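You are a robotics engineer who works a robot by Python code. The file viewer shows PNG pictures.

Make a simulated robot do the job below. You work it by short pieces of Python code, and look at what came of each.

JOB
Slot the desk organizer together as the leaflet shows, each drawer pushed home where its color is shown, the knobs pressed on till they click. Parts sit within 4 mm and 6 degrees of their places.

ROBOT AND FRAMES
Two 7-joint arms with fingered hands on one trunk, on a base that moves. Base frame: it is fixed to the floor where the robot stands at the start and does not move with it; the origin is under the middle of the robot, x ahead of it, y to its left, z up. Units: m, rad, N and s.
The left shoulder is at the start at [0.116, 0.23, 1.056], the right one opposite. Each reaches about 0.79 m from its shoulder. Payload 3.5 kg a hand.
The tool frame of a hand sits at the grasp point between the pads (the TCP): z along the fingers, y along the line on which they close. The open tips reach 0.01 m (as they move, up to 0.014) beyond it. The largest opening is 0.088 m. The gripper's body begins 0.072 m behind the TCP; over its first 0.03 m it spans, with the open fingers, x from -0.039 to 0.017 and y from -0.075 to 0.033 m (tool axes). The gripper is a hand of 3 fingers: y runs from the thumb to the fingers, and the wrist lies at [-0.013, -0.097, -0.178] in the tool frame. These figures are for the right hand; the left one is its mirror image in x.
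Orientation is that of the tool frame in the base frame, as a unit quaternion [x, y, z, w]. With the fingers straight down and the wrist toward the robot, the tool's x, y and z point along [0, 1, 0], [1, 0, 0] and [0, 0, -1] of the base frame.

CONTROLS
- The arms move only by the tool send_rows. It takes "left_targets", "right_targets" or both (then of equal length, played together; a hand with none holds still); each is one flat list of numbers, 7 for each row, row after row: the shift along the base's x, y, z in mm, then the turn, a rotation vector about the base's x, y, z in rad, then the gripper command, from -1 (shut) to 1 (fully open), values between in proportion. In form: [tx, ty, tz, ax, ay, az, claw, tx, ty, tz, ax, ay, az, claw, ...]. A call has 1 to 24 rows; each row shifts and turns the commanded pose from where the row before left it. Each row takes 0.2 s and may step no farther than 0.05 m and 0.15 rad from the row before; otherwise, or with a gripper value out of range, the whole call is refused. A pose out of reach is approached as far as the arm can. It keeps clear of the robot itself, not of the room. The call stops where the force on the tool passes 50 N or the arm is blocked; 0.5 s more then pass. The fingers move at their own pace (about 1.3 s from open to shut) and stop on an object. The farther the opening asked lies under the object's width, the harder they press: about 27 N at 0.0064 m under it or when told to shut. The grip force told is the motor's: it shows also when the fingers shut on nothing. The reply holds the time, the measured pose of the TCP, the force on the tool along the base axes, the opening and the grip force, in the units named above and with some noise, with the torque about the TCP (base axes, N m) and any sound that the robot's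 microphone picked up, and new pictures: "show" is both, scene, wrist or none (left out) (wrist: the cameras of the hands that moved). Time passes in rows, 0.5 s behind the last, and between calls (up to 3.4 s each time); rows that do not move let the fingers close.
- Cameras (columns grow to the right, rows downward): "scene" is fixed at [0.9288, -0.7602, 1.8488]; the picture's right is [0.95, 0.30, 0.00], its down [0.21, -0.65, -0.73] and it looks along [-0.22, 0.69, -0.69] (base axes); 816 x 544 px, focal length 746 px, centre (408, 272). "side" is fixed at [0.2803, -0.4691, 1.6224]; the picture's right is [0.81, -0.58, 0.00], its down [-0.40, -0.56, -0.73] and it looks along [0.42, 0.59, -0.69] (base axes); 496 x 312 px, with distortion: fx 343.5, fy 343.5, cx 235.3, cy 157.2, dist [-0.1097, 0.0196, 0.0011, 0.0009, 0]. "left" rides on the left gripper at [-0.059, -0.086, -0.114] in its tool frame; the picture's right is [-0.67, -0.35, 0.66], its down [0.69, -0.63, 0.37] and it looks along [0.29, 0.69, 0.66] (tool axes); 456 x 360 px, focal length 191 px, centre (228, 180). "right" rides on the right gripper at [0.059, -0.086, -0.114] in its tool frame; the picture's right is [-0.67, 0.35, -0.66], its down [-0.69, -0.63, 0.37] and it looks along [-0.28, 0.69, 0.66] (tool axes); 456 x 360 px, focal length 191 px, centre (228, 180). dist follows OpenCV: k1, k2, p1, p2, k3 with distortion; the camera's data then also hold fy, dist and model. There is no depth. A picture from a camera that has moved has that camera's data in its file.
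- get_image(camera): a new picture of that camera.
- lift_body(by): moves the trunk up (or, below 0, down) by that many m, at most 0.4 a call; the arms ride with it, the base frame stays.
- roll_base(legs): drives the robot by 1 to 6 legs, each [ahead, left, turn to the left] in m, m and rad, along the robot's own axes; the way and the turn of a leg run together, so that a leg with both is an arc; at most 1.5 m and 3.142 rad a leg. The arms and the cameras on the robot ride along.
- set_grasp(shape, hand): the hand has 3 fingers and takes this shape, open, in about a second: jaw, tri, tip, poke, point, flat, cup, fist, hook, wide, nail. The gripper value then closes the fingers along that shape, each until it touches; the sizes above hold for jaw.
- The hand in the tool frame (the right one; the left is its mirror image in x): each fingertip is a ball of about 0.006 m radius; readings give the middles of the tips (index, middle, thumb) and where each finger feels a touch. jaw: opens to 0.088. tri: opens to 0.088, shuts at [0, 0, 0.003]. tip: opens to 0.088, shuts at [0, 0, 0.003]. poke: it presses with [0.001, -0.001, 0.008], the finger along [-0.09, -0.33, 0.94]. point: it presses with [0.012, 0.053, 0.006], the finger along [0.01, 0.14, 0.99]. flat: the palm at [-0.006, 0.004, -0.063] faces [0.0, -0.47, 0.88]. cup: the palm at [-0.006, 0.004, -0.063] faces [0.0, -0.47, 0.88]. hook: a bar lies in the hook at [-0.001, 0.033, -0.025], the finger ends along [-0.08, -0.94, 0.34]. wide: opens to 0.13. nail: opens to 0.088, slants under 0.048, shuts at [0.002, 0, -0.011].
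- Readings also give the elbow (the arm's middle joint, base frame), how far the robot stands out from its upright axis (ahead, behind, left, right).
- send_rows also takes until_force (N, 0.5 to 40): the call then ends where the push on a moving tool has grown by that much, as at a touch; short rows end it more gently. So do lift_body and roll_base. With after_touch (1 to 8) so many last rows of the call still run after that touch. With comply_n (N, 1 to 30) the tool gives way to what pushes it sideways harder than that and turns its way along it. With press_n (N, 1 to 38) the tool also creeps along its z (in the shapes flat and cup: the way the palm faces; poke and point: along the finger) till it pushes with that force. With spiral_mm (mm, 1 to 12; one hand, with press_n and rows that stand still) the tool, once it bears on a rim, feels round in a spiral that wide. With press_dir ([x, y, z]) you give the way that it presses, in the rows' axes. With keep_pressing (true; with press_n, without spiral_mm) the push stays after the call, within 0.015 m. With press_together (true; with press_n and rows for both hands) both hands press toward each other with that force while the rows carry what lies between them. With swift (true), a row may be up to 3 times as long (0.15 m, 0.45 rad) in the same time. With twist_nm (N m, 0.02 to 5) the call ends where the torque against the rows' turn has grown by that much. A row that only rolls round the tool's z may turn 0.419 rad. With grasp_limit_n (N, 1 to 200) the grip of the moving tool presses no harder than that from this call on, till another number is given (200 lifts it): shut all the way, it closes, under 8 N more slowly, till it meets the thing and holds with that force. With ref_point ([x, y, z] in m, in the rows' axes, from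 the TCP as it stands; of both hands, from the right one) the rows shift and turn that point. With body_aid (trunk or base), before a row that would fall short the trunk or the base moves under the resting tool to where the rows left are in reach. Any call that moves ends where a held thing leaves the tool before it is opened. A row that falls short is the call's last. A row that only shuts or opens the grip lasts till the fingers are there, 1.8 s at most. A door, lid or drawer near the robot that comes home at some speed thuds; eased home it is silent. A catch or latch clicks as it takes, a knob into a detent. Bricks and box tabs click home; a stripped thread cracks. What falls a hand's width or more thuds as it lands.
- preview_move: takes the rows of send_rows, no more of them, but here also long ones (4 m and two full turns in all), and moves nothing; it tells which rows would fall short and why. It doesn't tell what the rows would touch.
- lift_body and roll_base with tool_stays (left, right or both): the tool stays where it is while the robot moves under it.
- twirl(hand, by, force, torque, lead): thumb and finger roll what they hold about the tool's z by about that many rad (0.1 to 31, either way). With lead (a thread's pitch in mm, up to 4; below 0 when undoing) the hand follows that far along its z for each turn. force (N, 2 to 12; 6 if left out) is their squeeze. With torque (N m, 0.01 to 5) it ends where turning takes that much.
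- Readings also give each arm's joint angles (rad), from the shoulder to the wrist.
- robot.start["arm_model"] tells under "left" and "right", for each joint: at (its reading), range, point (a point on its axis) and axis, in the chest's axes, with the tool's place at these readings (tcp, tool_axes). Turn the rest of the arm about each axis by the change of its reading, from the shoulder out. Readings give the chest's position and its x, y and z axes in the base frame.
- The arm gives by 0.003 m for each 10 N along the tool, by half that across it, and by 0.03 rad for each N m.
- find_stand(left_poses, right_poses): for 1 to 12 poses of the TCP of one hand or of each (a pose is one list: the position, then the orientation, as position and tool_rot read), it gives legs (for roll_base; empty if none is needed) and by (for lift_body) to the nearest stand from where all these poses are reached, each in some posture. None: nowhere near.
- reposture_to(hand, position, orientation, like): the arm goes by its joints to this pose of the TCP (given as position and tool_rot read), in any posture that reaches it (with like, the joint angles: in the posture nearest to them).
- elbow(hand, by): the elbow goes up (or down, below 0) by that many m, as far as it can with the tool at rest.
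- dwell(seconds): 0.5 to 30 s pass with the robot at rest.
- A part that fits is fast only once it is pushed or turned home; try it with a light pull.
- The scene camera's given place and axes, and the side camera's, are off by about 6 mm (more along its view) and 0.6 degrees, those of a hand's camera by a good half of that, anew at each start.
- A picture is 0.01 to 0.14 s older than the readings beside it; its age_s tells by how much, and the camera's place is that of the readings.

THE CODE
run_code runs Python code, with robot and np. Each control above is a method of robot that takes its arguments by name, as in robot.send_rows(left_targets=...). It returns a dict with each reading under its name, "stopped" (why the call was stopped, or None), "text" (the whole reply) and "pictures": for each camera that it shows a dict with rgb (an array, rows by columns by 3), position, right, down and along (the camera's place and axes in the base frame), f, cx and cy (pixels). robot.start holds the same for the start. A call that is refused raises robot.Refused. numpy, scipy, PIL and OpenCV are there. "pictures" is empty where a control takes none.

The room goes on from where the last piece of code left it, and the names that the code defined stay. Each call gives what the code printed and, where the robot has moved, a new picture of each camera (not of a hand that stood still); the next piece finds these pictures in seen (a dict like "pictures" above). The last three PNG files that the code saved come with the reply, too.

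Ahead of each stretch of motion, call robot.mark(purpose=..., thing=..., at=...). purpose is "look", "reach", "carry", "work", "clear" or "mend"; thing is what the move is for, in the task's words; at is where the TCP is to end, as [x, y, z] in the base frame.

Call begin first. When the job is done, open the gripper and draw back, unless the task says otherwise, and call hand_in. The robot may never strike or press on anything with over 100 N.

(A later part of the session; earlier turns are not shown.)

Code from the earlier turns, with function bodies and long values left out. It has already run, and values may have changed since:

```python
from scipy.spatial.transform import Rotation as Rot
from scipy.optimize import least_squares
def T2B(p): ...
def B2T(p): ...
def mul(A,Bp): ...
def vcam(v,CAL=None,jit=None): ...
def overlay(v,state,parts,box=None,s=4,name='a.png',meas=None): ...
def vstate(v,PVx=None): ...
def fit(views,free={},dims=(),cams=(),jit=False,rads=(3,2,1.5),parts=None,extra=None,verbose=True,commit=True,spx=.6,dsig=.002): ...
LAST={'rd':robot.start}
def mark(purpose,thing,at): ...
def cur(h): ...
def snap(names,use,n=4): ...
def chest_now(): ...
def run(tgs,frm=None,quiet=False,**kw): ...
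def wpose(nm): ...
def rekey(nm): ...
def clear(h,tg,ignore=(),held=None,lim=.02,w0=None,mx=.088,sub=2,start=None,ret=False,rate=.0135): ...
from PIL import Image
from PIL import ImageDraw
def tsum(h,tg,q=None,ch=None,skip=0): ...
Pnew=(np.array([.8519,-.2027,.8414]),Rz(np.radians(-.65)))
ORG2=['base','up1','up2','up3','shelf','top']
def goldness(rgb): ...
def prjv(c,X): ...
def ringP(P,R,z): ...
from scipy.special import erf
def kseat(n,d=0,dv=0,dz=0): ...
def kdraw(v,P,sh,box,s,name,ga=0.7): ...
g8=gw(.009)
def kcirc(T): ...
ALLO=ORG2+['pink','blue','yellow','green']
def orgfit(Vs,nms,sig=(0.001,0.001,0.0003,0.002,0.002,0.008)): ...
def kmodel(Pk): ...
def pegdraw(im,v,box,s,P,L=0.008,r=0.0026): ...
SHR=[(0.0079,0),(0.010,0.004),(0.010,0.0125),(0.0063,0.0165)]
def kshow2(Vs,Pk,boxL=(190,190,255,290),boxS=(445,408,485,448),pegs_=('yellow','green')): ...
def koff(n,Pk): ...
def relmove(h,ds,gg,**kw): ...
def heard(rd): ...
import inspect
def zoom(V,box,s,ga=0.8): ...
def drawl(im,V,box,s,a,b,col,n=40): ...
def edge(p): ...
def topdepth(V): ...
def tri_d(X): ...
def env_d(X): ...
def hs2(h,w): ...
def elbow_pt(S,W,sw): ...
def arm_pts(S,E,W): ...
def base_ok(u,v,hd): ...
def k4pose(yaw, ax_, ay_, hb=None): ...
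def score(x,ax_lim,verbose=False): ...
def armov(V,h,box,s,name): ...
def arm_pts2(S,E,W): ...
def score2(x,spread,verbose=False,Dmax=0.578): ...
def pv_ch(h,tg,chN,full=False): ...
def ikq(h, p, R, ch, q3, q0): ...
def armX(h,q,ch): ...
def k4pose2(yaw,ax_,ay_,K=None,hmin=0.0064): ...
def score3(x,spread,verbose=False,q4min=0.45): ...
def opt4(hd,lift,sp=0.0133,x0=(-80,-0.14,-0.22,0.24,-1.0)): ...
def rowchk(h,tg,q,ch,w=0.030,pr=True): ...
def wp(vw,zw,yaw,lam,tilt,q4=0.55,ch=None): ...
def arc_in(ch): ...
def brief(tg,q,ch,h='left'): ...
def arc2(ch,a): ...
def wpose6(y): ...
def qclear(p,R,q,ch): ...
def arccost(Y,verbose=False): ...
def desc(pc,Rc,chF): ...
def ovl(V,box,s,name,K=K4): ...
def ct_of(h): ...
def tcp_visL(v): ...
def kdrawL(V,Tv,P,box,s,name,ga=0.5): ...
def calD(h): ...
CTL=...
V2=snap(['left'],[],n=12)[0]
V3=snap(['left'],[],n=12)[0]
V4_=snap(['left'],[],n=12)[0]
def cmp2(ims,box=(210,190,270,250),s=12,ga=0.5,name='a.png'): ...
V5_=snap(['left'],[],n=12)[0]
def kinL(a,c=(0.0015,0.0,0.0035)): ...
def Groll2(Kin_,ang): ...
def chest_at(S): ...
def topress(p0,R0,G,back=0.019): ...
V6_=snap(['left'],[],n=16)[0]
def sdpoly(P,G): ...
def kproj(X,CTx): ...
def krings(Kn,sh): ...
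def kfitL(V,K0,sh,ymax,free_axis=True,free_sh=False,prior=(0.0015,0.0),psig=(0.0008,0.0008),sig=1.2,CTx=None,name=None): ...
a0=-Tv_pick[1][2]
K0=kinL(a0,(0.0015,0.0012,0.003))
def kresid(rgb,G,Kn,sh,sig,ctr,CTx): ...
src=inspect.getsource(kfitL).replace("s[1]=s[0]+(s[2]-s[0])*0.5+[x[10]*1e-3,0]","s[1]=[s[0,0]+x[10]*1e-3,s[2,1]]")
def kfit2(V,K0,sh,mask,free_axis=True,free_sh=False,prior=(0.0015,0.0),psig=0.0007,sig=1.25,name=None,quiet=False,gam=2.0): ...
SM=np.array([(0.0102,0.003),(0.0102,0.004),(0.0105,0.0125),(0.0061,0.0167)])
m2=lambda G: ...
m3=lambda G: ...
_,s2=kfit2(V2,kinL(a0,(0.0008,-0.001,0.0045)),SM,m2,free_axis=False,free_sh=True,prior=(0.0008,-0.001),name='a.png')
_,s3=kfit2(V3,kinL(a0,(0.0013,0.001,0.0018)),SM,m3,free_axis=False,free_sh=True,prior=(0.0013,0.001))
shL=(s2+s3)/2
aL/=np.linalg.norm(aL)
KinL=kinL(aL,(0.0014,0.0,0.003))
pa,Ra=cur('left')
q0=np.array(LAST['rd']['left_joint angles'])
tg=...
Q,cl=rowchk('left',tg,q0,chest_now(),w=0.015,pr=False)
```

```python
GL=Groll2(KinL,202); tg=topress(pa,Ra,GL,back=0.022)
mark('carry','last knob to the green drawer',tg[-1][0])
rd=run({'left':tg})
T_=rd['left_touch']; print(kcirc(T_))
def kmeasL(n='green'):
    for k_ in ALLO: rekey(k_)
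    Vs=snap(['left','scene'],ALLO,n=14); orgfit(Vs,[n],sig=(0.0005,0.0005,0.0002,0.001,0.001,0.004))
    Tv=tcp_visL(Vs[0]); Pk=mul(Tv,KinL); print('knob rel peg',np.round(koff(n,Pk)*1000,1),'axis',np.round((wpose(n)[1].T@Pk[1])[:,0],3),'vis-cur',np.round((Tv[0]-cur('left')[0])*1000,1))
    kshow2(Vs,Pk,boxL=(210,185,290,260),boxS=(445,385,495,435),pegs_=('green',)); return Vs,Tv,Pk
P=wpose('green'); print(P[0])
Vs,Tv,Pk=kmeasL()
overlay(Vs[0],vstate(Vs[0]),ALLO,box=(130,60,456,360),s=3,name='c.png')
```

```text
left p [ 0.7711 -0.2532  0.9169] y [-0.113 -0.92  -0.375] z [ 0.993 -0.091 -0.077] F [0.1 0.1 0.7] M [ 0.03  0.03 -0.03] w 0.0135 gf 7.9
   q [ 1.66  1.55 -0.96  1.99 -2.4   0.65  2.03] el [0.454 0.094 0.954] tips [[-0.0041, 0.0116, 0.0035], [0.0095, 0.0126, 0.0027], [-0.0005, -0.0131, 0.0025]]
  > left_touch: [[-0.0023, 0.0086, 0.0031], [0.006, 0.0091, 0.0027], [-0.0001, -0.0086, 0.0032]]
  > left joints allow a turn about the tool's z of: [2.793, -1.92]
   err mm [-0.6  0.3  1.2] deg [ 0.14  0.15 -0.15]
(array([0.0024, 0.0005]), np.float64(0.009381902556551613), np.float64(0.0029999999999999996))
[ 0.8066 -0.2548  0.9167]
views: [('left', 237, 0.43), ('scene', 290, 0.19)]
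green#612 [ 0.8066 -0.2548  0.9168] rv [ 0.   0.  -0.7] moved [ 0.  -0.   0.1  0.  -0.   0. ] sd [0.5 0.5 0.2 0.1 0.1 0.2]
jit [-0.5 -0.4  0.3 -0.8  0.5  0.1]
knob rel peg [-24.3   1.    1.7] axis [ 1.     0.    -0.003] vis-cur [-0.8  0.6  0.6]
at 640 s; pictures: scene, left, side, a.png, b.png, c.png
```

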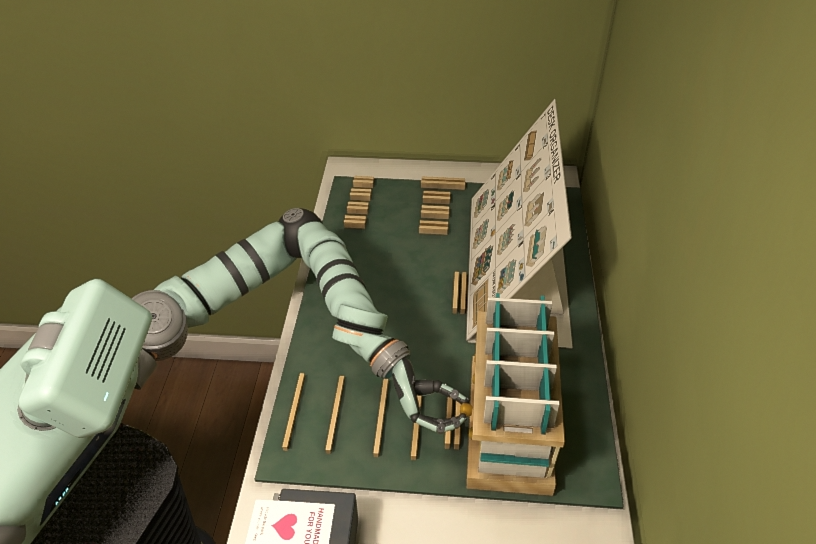

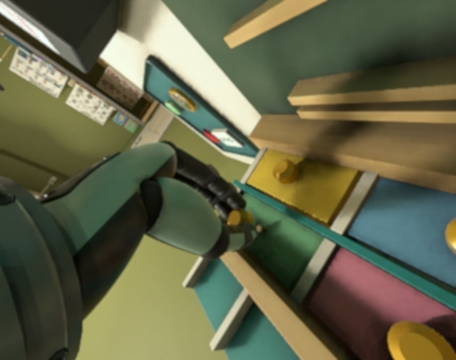

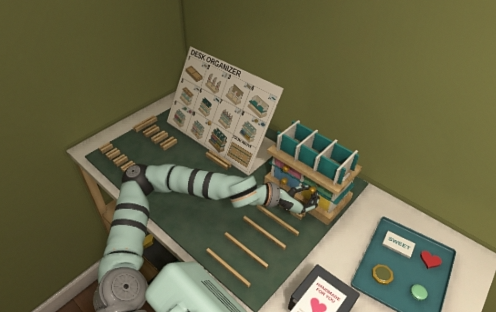

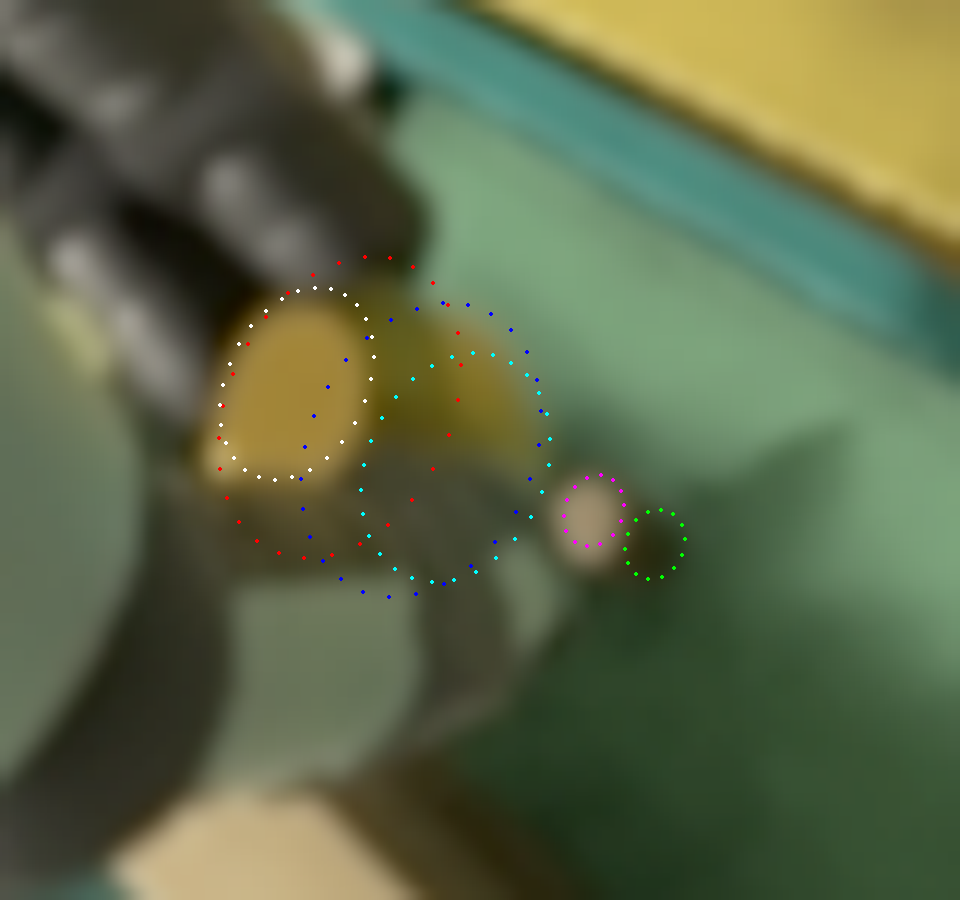

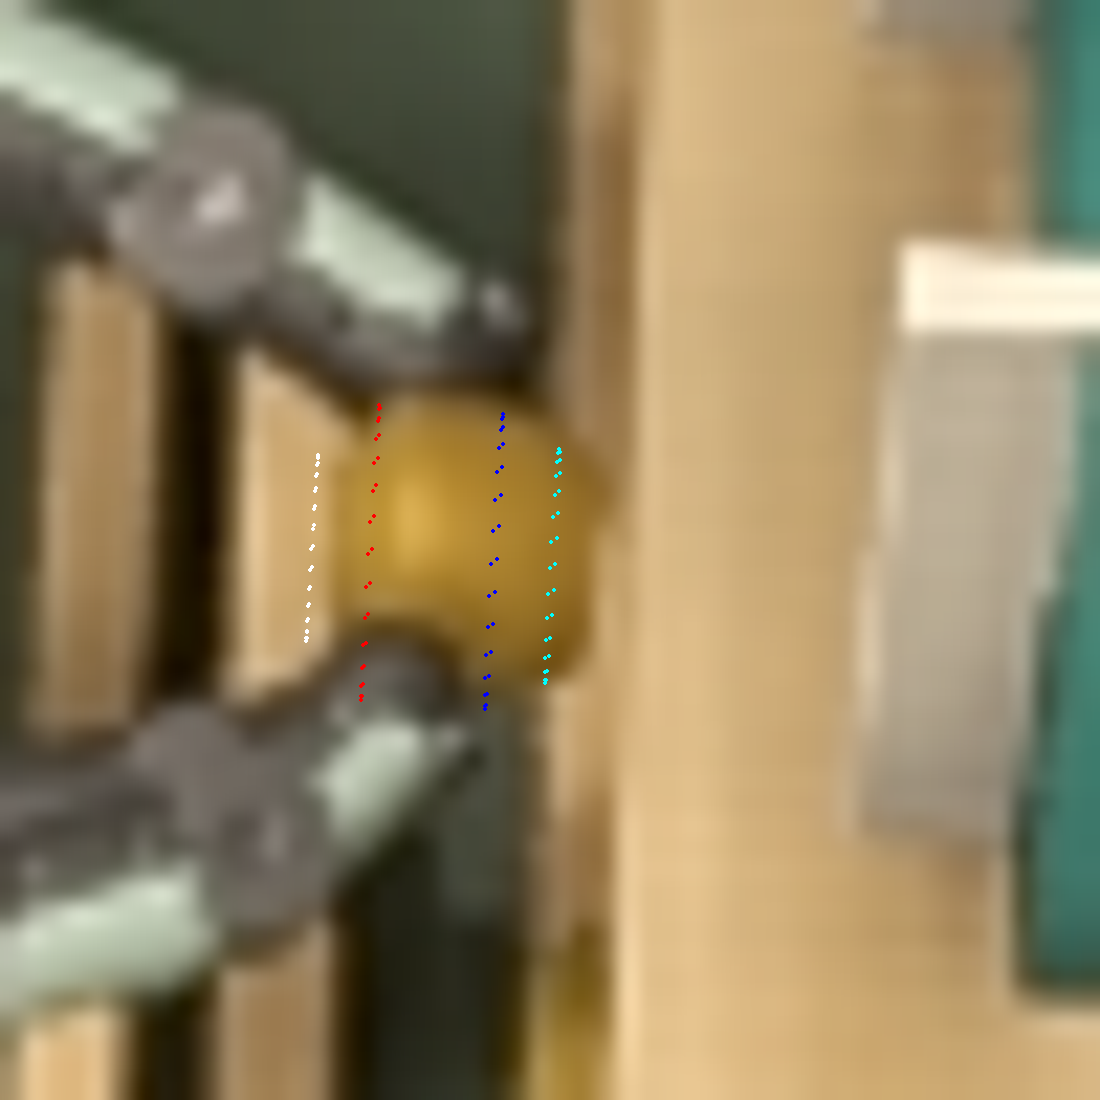

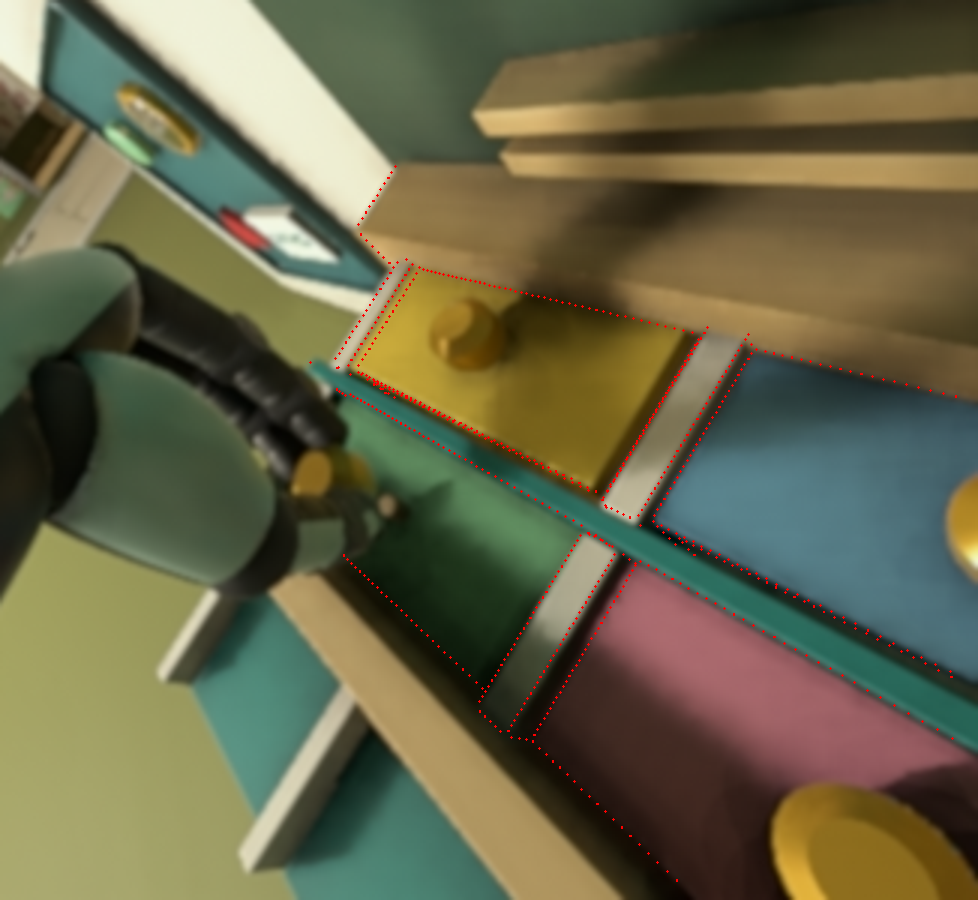

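```python
box=(440,385,490,435); s=20
im=kdraw(Vs[1],kmodel(Pk),SHR,box,s,None,ga=0.8); d_=ImageDraw.Draw(im); c=vcam(Vs[1])
for t_ in LAST['rd']['left_fingertips']:
    X=Tv[0]+Tv[1]@np.array(t_); uv=prjv(c,[X])[0]; dep=(T2B(X)-np.array(c['position']))@np.array(c['along']); rp=0.006/dep*c['f']*s; x,y=(uv[0]+.5-box[0])*s,(uv[1]+.5-box[1])*s; d_.ellipse([x-rp,y-rp,x+rp,y+rp],outline='lime')
im.save('a.png')
gd=goldness(Vs[1]['cam']['rgb']); a_=gd[397:422,454:478]; a_=(a_-a_.min())/np.ptp(a_)
Image.fromarray((a_*255).astype('uint8')).resize((24*36,25*36),Image.BICUBIC).save('b.png')
_=kdrawL(Vs[0],Tv,kmodel(Pk),(210,185,290,260),12,'c.png',ga=0.6)
print(B2T(vcam(Vs[0])['position']),Pk[0],Vs[1].get('jit'))
```

```text
[ 0.6655 -0.147   0.9044] [ 0.7823 -0.2535  0.9186] None
at 640 s; pictures: a.png, b.png, c.png
```

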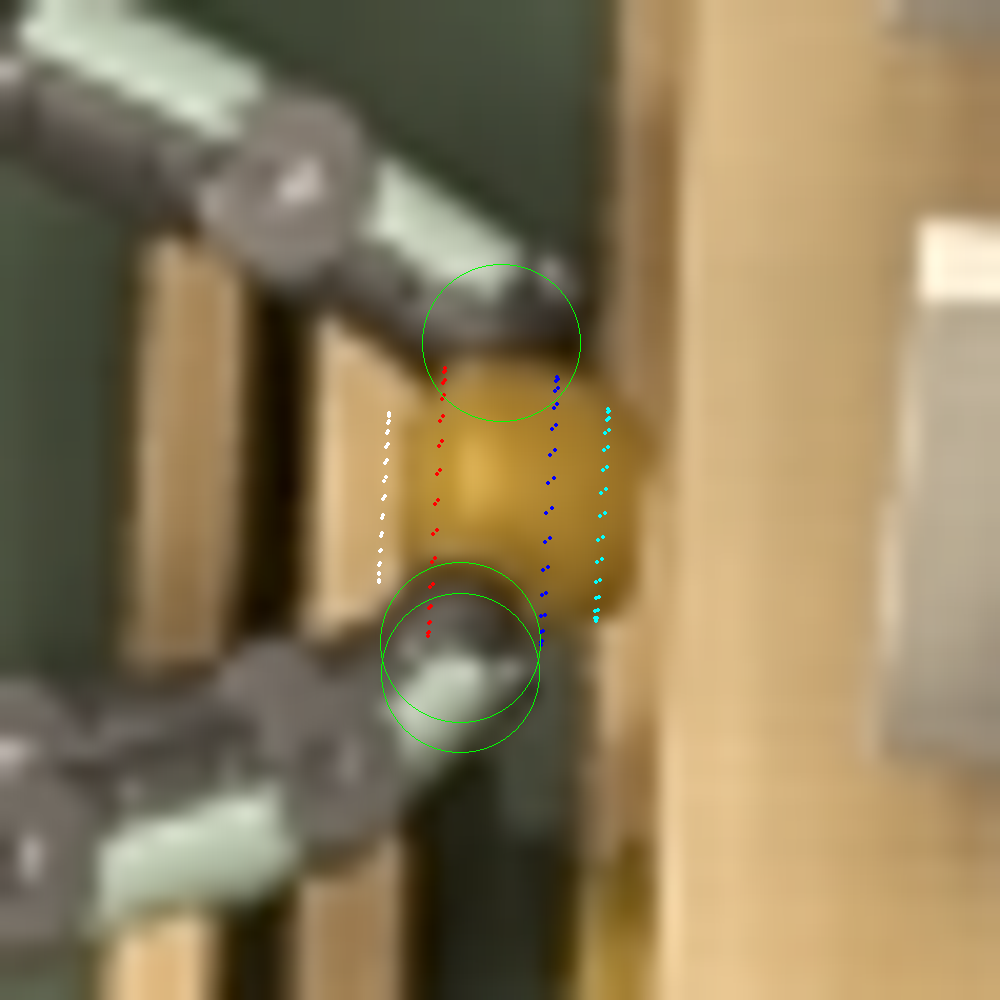

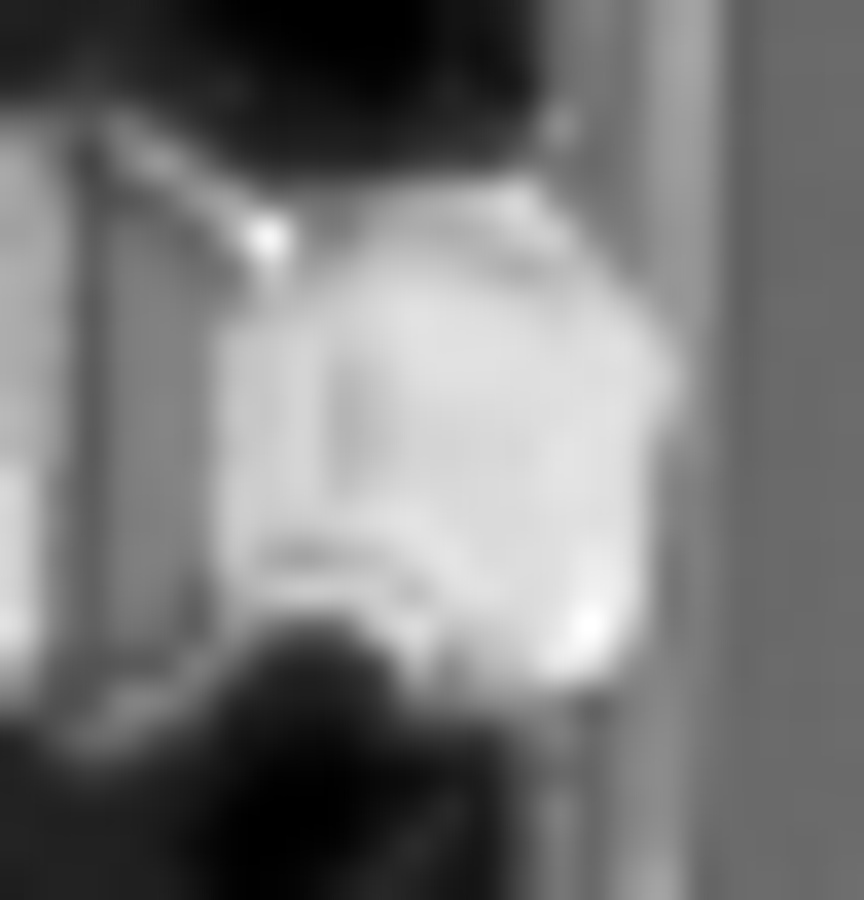

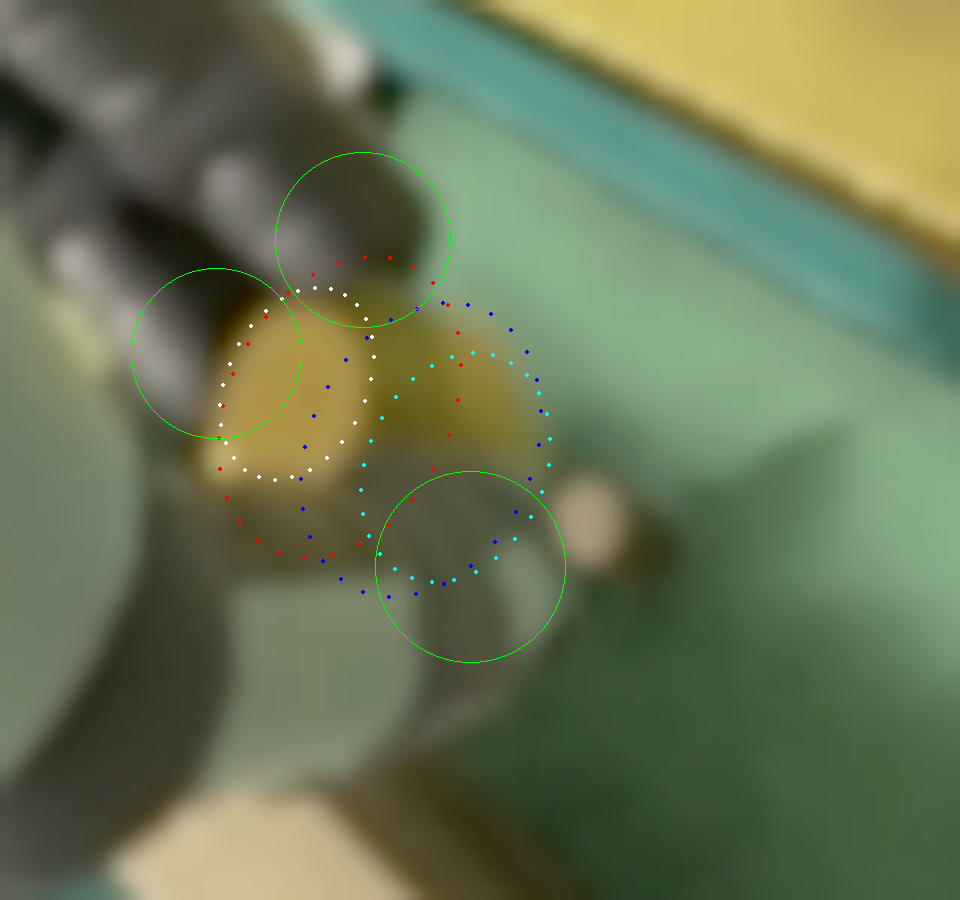

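```python
KinL=(KinL[0]+np.array([0,-0.0007,0.0008]),KinL[1]); print(np.round(koff('green',mul(Tv,KinL))*1e3,1))
ax=wpose('green')[1][:,0]; d=wpose('green')[1]@np.array([0.0095,-0.002,-0.0019])
mark('work','knob onto the green drawer',mul(kseat('green',-0.002),GL)[0])
rd=relmove('left',[d*[0.55,0.7,0.7],d],g8); print(kcirc(rd['left_touch']))
Vs,Tv,Pk=kmeasL()
```

```text
[-23.4   1.6   1.9]
left p [ 0.7804 -0.2551  0.9148] y [-0.113 -0.92  -0.375] z [ 0.993 -0.091 -0.077] F [ 0.3 -0.5 -0.1] M [-0.01 -0.02  0.  ] w 0.0135 gf 8.0
   q [ 1.66  1.52 -0.96  1.95 -2.38  0.64  2.  ] el [0.459 0.088 0.952] tips [[-0.0041, 0.0116, 0.0035], [0.0095, 0.0126, 0.0027], [-0.0005, -0.0131, 0.0025]]
  > left_touch: [[-0.0028, 0.0082, 0.0029], [0.0058, 0.0094, 0.003], [-0.0009, -0.0089, 0.0032]]
  > left joints allow a turn about the tool's z of: [2.793, -1.92]
   err mm [-0.2  0.2 -0.2] deg [0. 0. 0.]
(array([0.0027, 0.0002]), np.float64(0.009747788609402732), np.float64(0.0030333333333333336))
views: [('left', 183, 0.25), ('scene', 288, 0.18)]
green#622 [ 0.8066 -0.2548  0.9168] rv [-0.   0.  -0.7] moved [ 0.  0. -0. -0.  0.  0.] sd [0.5 0.5 0.2 0.1 0.1 0.2]
jit [-0.1  0.3 -0.  -0.  -0.2 -1.1]
knob rel peg [-13.4  -0.2  -1.6] axis [ 1.     0.001 -0.002] vis-cur [-0.1  0.7 -0.9]
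at 640 s; pictures: scene, left, side, a.png, b.png
```

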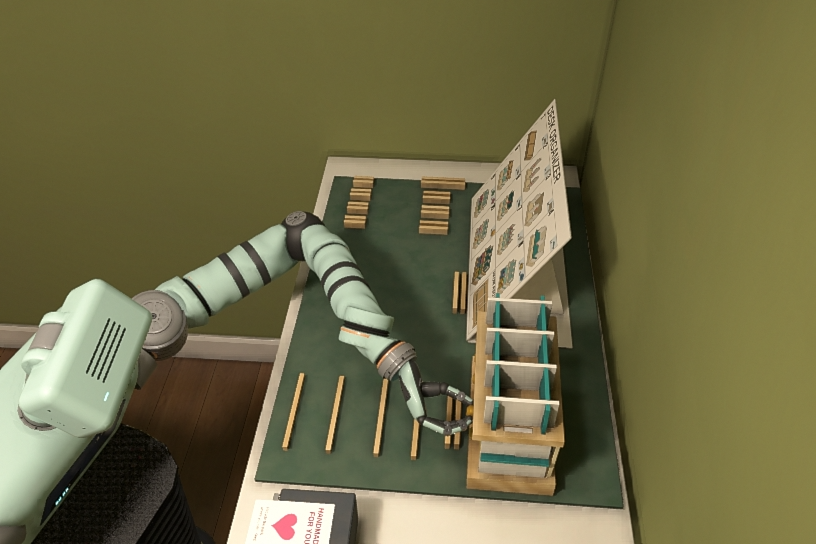

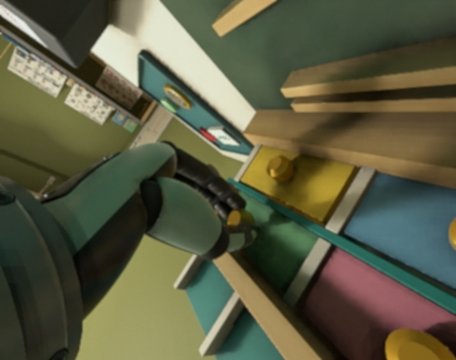

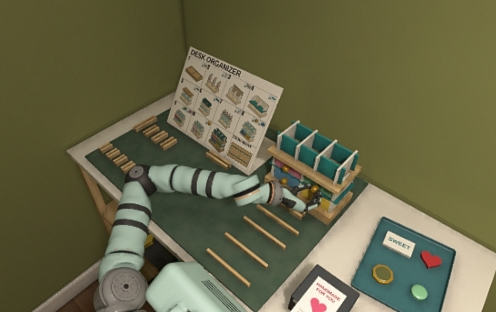

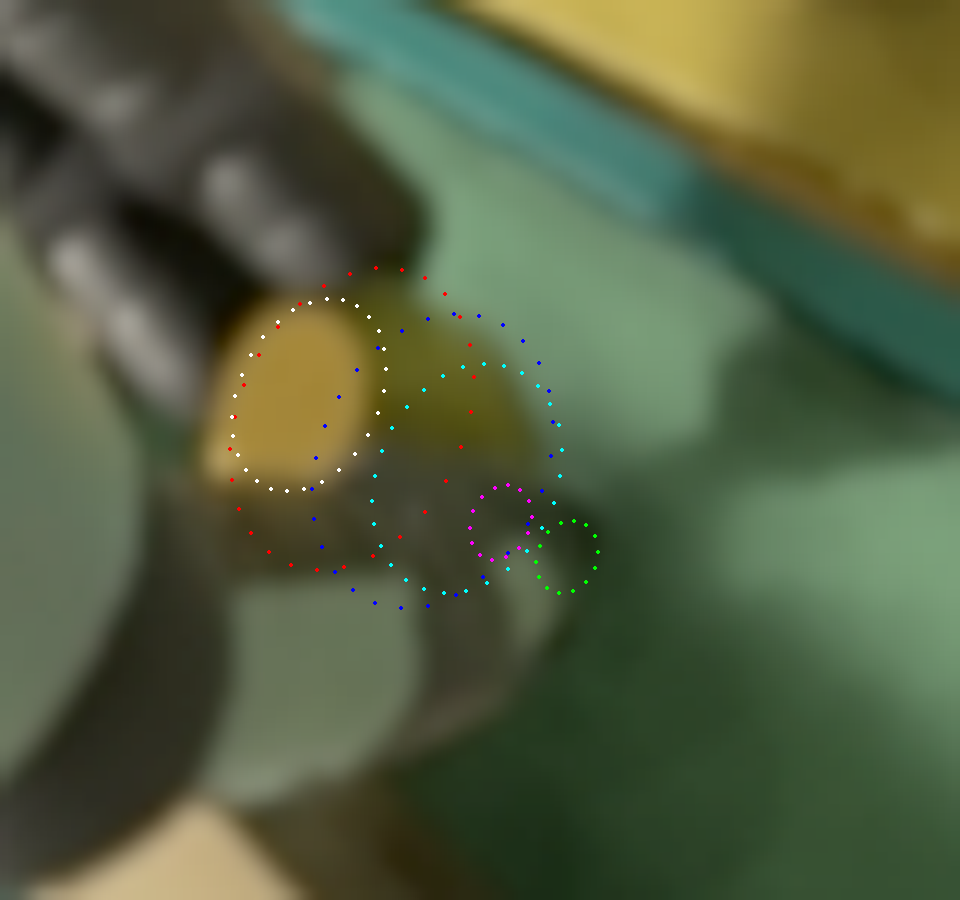

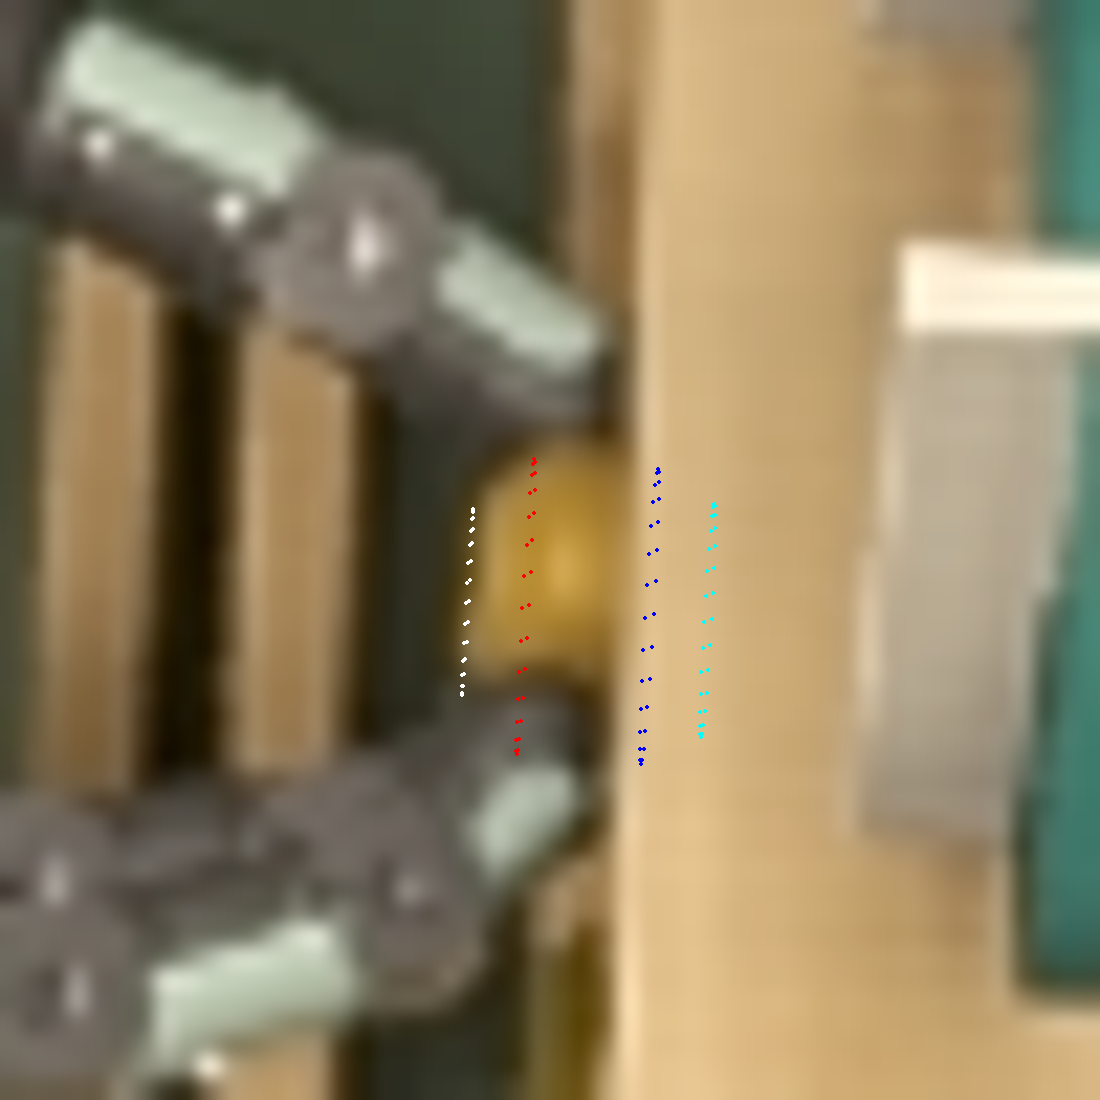

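```python
Vl=snap(['left'],ALLO,n=16)[0]
print('avg reading pose: knob rel peg',np.round(koff('green',mul(tcp_visL(Vl),KinL))*1e3,1))
box=(225,135,385,295); s=6
def ovfront(V,box,s,name):
    im=zoom(V,box,s,ga=0.7)
    for y_ in (-4.4,4.0): drawl(im,V,box,s,(-50.2,y_,0),(-50.2,y_,100),'red',60)
    for z_ in (47.6,53.3): drawl(im,V,box,s,(-50.4,-120,z_),(-50.4,20,z_),'red',90)
    drawl(im,V,box,s,(-64.4,-120,100.6),(-64.4,20,100.6),'yellow',90); drawl(im,V,box,s,(-66.4,-120,0),(-66.4,20,0),'yellow',90); drawl(im,V,box,s,(-50.2,-109.4,0),(-50.2,-109.4,47),'red',30); drawl(im,V,box,s,(-50.2,-101,0),(-50.2,-101,47),'red',30)
    im.save(name)
ovfront(Vl,box,s,'a.png'); ovfront(Vs[0],box,s,'b.png')
fit([Vl],free={},parts=ORG2,rads=(2.5,2,1.5),jit=True); print(np.round(Vl['jit']*1e3,1),np.round(koff('green',mul(tcp_visL(Vl),KinL))*1e3,1)); ovfront(Vl,box,s,'c.png')
```

```text
avg reading pose: knob rel peg [-13.4  -0.2  -2. ]
views: [('left', 144, 0.27)]
[-0.2  0.5  0.2  0.4 -0.5 -1.6] [-13.1  -0.2  -1.4]
at 640 s; pictures: a.png, b.png, c.png
```

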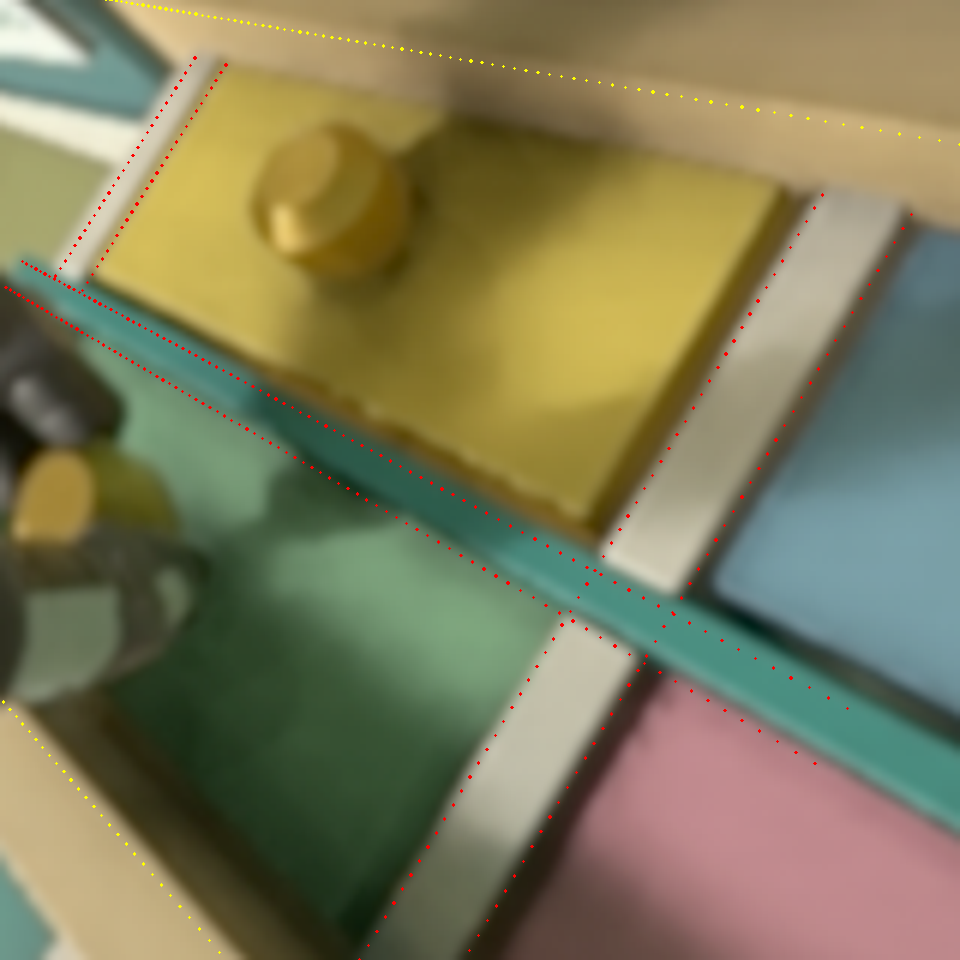

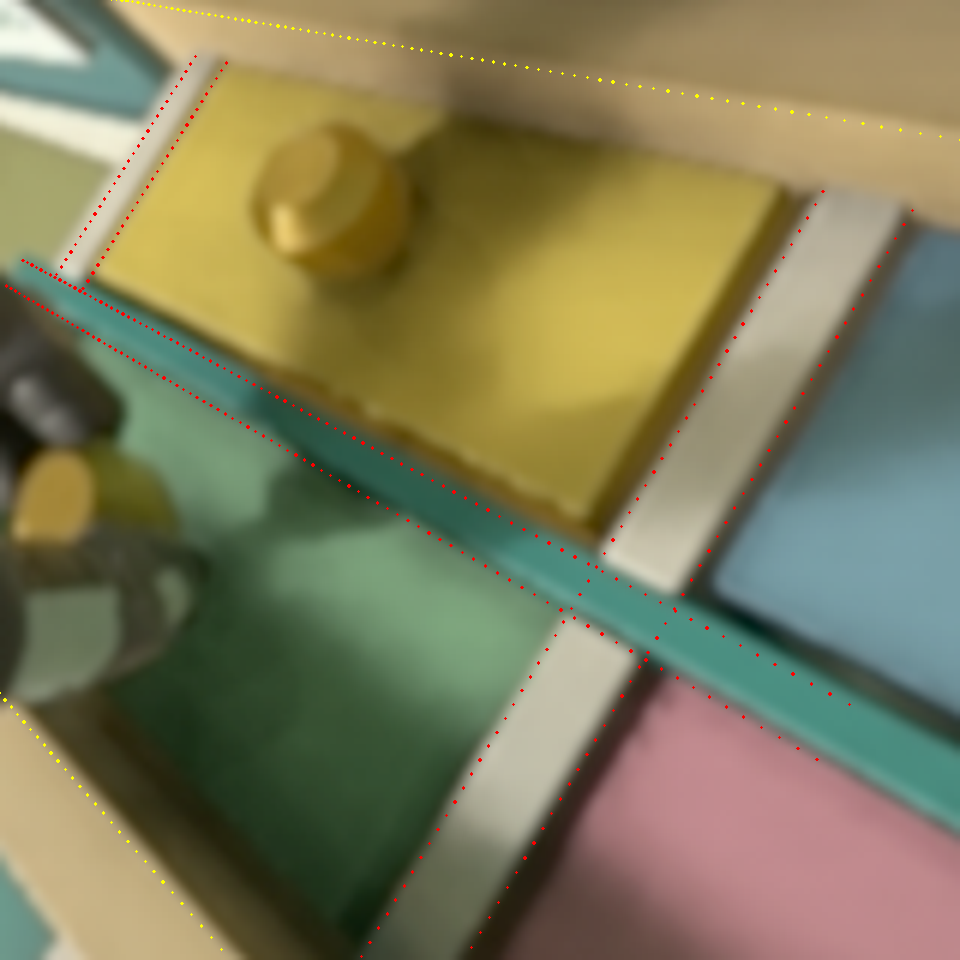

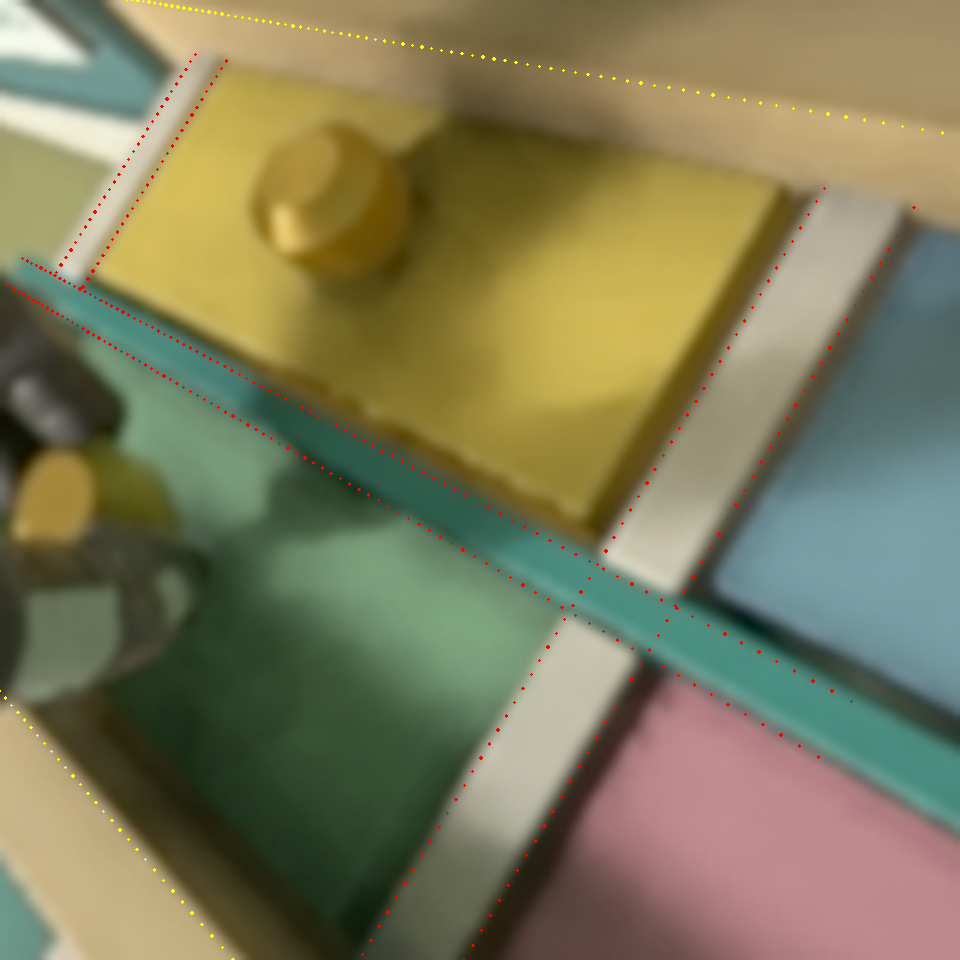

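```python
cz=np.array([0,-0.0003,0.0009])
rd=relmove('left',[ax*0.001+cz]+[ax*0.002*(i+1)+cz for i in range(8)],g8,until_force=3)
print(heard(rd),rd['stopped'],kcirc(rd['left_touch']))
V0=snap(['left'],ALLO,n=12)[0]; fit([V0],free={},parts=ORG2,rads=(2.5,2,1.5),jit=True); print(np.round(koff('green',mul(tcp_visL(V0),KinL))*1e3,1),topdepth(V0))
cmp2([Vl['cam']['rgb'],V0['cam']['rgb']],box=(210,185,280,255),s=10,ga=0.7)
```

```text
STOPPED: stopped in row 6 (left hand): the force on the tool changed by as much as was asked; the commanded pose now lies on the row's line, as far along as the tool got
left p [ 0.7834 -0.2548  0.9154] y [-0.111 -0.922 -0.372] z [ 0.993 -0.088 -0.078] F [-2.2 -0.3  0.3] M [ 0.03 -0.02  0.  ] w 0.0135 gf 8.2
   q [ 1.67  1.52 -0.96  1.93 -2.37  0.64  1.98] el [0.463 0.089 0.949] tips [[-0.0041, 0.0116, 0.0035], [0.0095, 0.0126, 0.0027], [-0.0005, -0.0131, 0.0025]]
  > left_touch: [[-0.0032, 0.0081, 0.0026], [0.0073, 0.0096, 0.003], [0.0005, -0.0093, 0.0023]]
  > left joints allow a turn about the tool's z of: [2.793, -1.92]
  > stopped in row 6 (left hand): the force on the tool changed by as much as was asked; the commanded pose now lies on the row's line, as far along as the tool got
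   err mm [-13.    0.8  -0.3] deg [-0.16  0.07  0.18]
[] stopped in row 6 (left hand): the force on the tool changed by as much as was asked; the commanded pose now lies on the row's line, as far along as the tool got (array([0.0033, 0.0004]), np.float64(0.01006604089810052), np.float64(0.0026333333333333334))
views: [('left', 149, 0.33)]
[-10.2  -0.1   0.4] (np.float64(76.8), {'pink': np.float64(-47.0), 'green': np.float64(-45.3)})
at 642 s; pictures: scene, left, side, a.png
```

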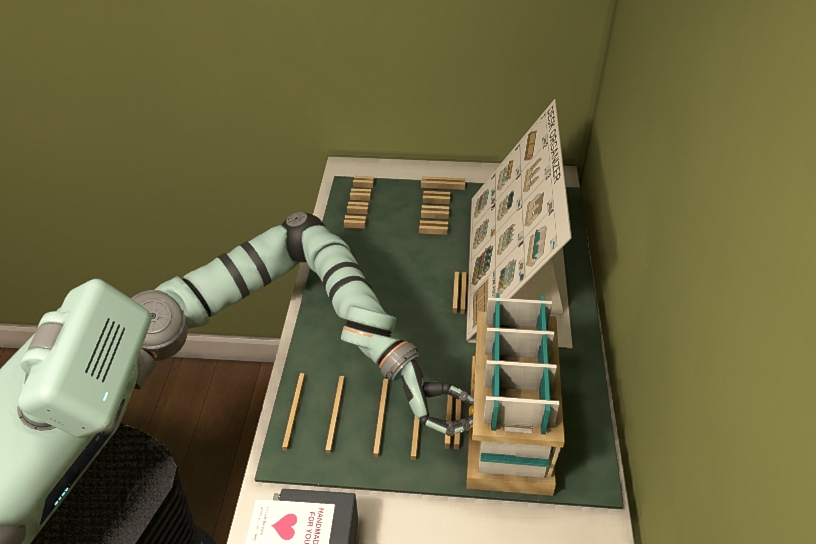

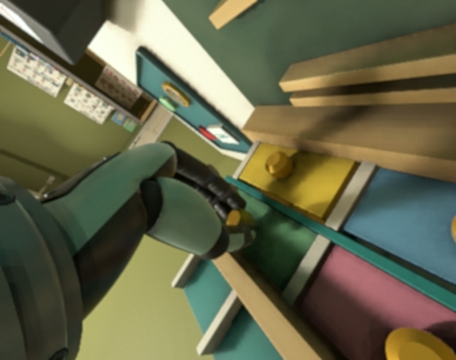

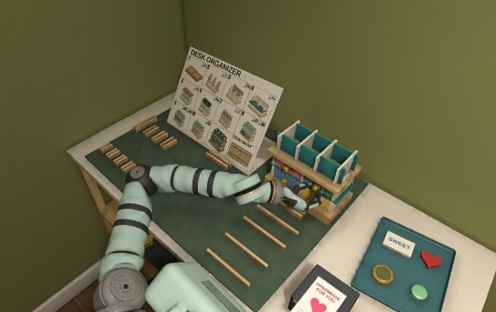

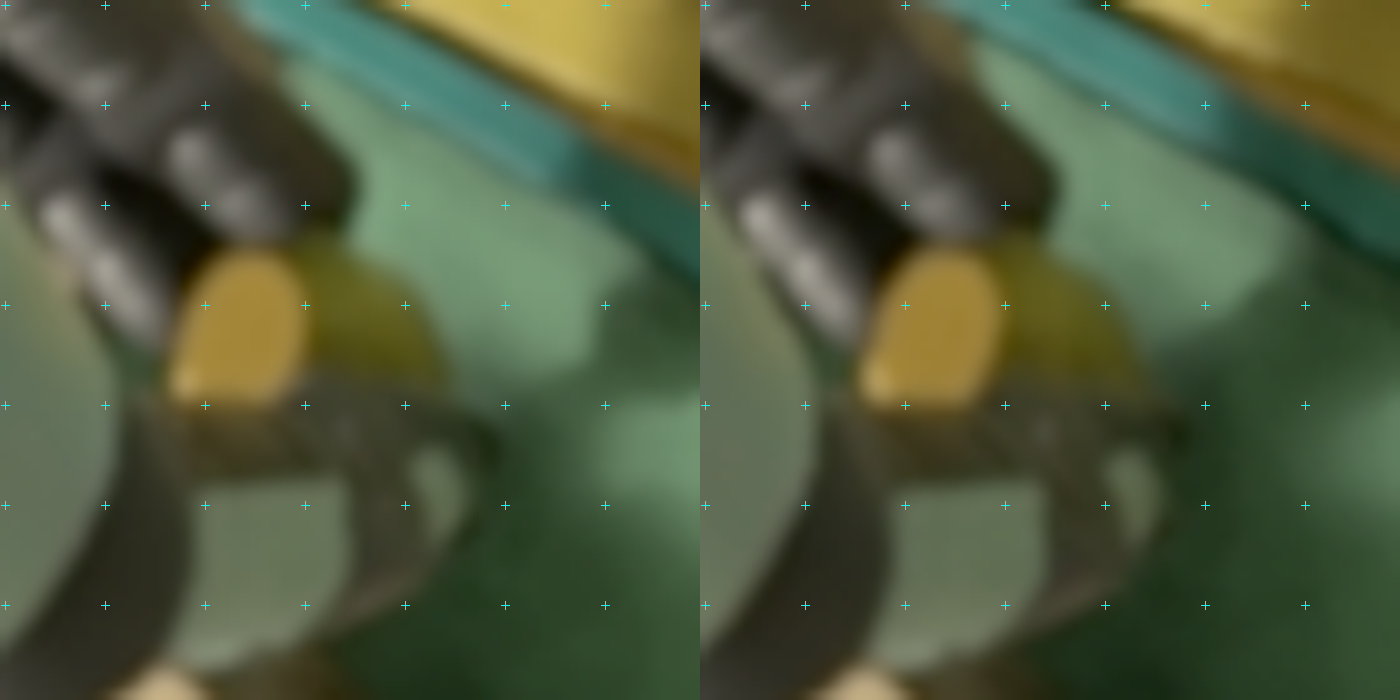

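```python
for k_ in ALLO: rekey(k_)
Vc=snap(['left','scene','side'],ALLO,n=24)
fit(Vc[:1],free={},parts=ORG2,rads=(2.5,2,1.5),jit=True); Tv=tcp_visL(Vc[0]); Pk=mul(Tv,KinL); print(np.round(koff('green',Pk)*1e3,1))
box=(215,145,305,255); s=9
im=kdraw(Vc[0],kmodel(Pk),SHR,box,s,None,ga=0.6); pegdraw(im,Vc[0],box,s,wpose('green')); d_=ImageDraw.Draw(im)
Py=(Pnew[0]+Pnew[1]@np.array([-0.0488-0.002,0,0]),Pnew[1]); Py=(np.array([Py[0][0]-0.0006,wpose('yellow')[0][1],0.8636]),Pnew[1])
for (R_,z_),col in zip(SHR,('cyan','blue','red','white')):
    for u_,w_ in prjv(vcam(Vc[0]),ringP(kmodel(Py),R_,z_)): x,y=(u_+.5-box[0])*s,(w_+.5-box[1])*s; d_.ellipse([x-1.5,y-1.5,x+1.5,y+1.5],fill=col)
im.save('a.png')
kdraw(Vc[1],kmodel(Pk),SHR,(445,390,490,445),18,'b.png',ga=0.8)
box=(285,170,330,215); s=20; im=kdraw(Vc[2],kmodel(Pk),SHR[2:],box,s,None,ga=0.7); d_=ImageDraw.Draw(im)
for (R_,z_),col in zip(SHR[2:],('red','white')):
    for u_,w_ in prjv(vcam(Vc[2]),ringP(kmodel(Py),R_,z_)): x,y=(u_+.5-box[0])*s,(w_+.5-box[1])*s; d_.ellipse([x-1.5,y-1.5,x+1.5,y+1.5],fill=col)
im.save('c.png')
```

```text
views: [('left', 149, 0.31)]
[-10.2  -0.1   0.4]
at 642 s; pictures: a.png, b.png, c.png
```

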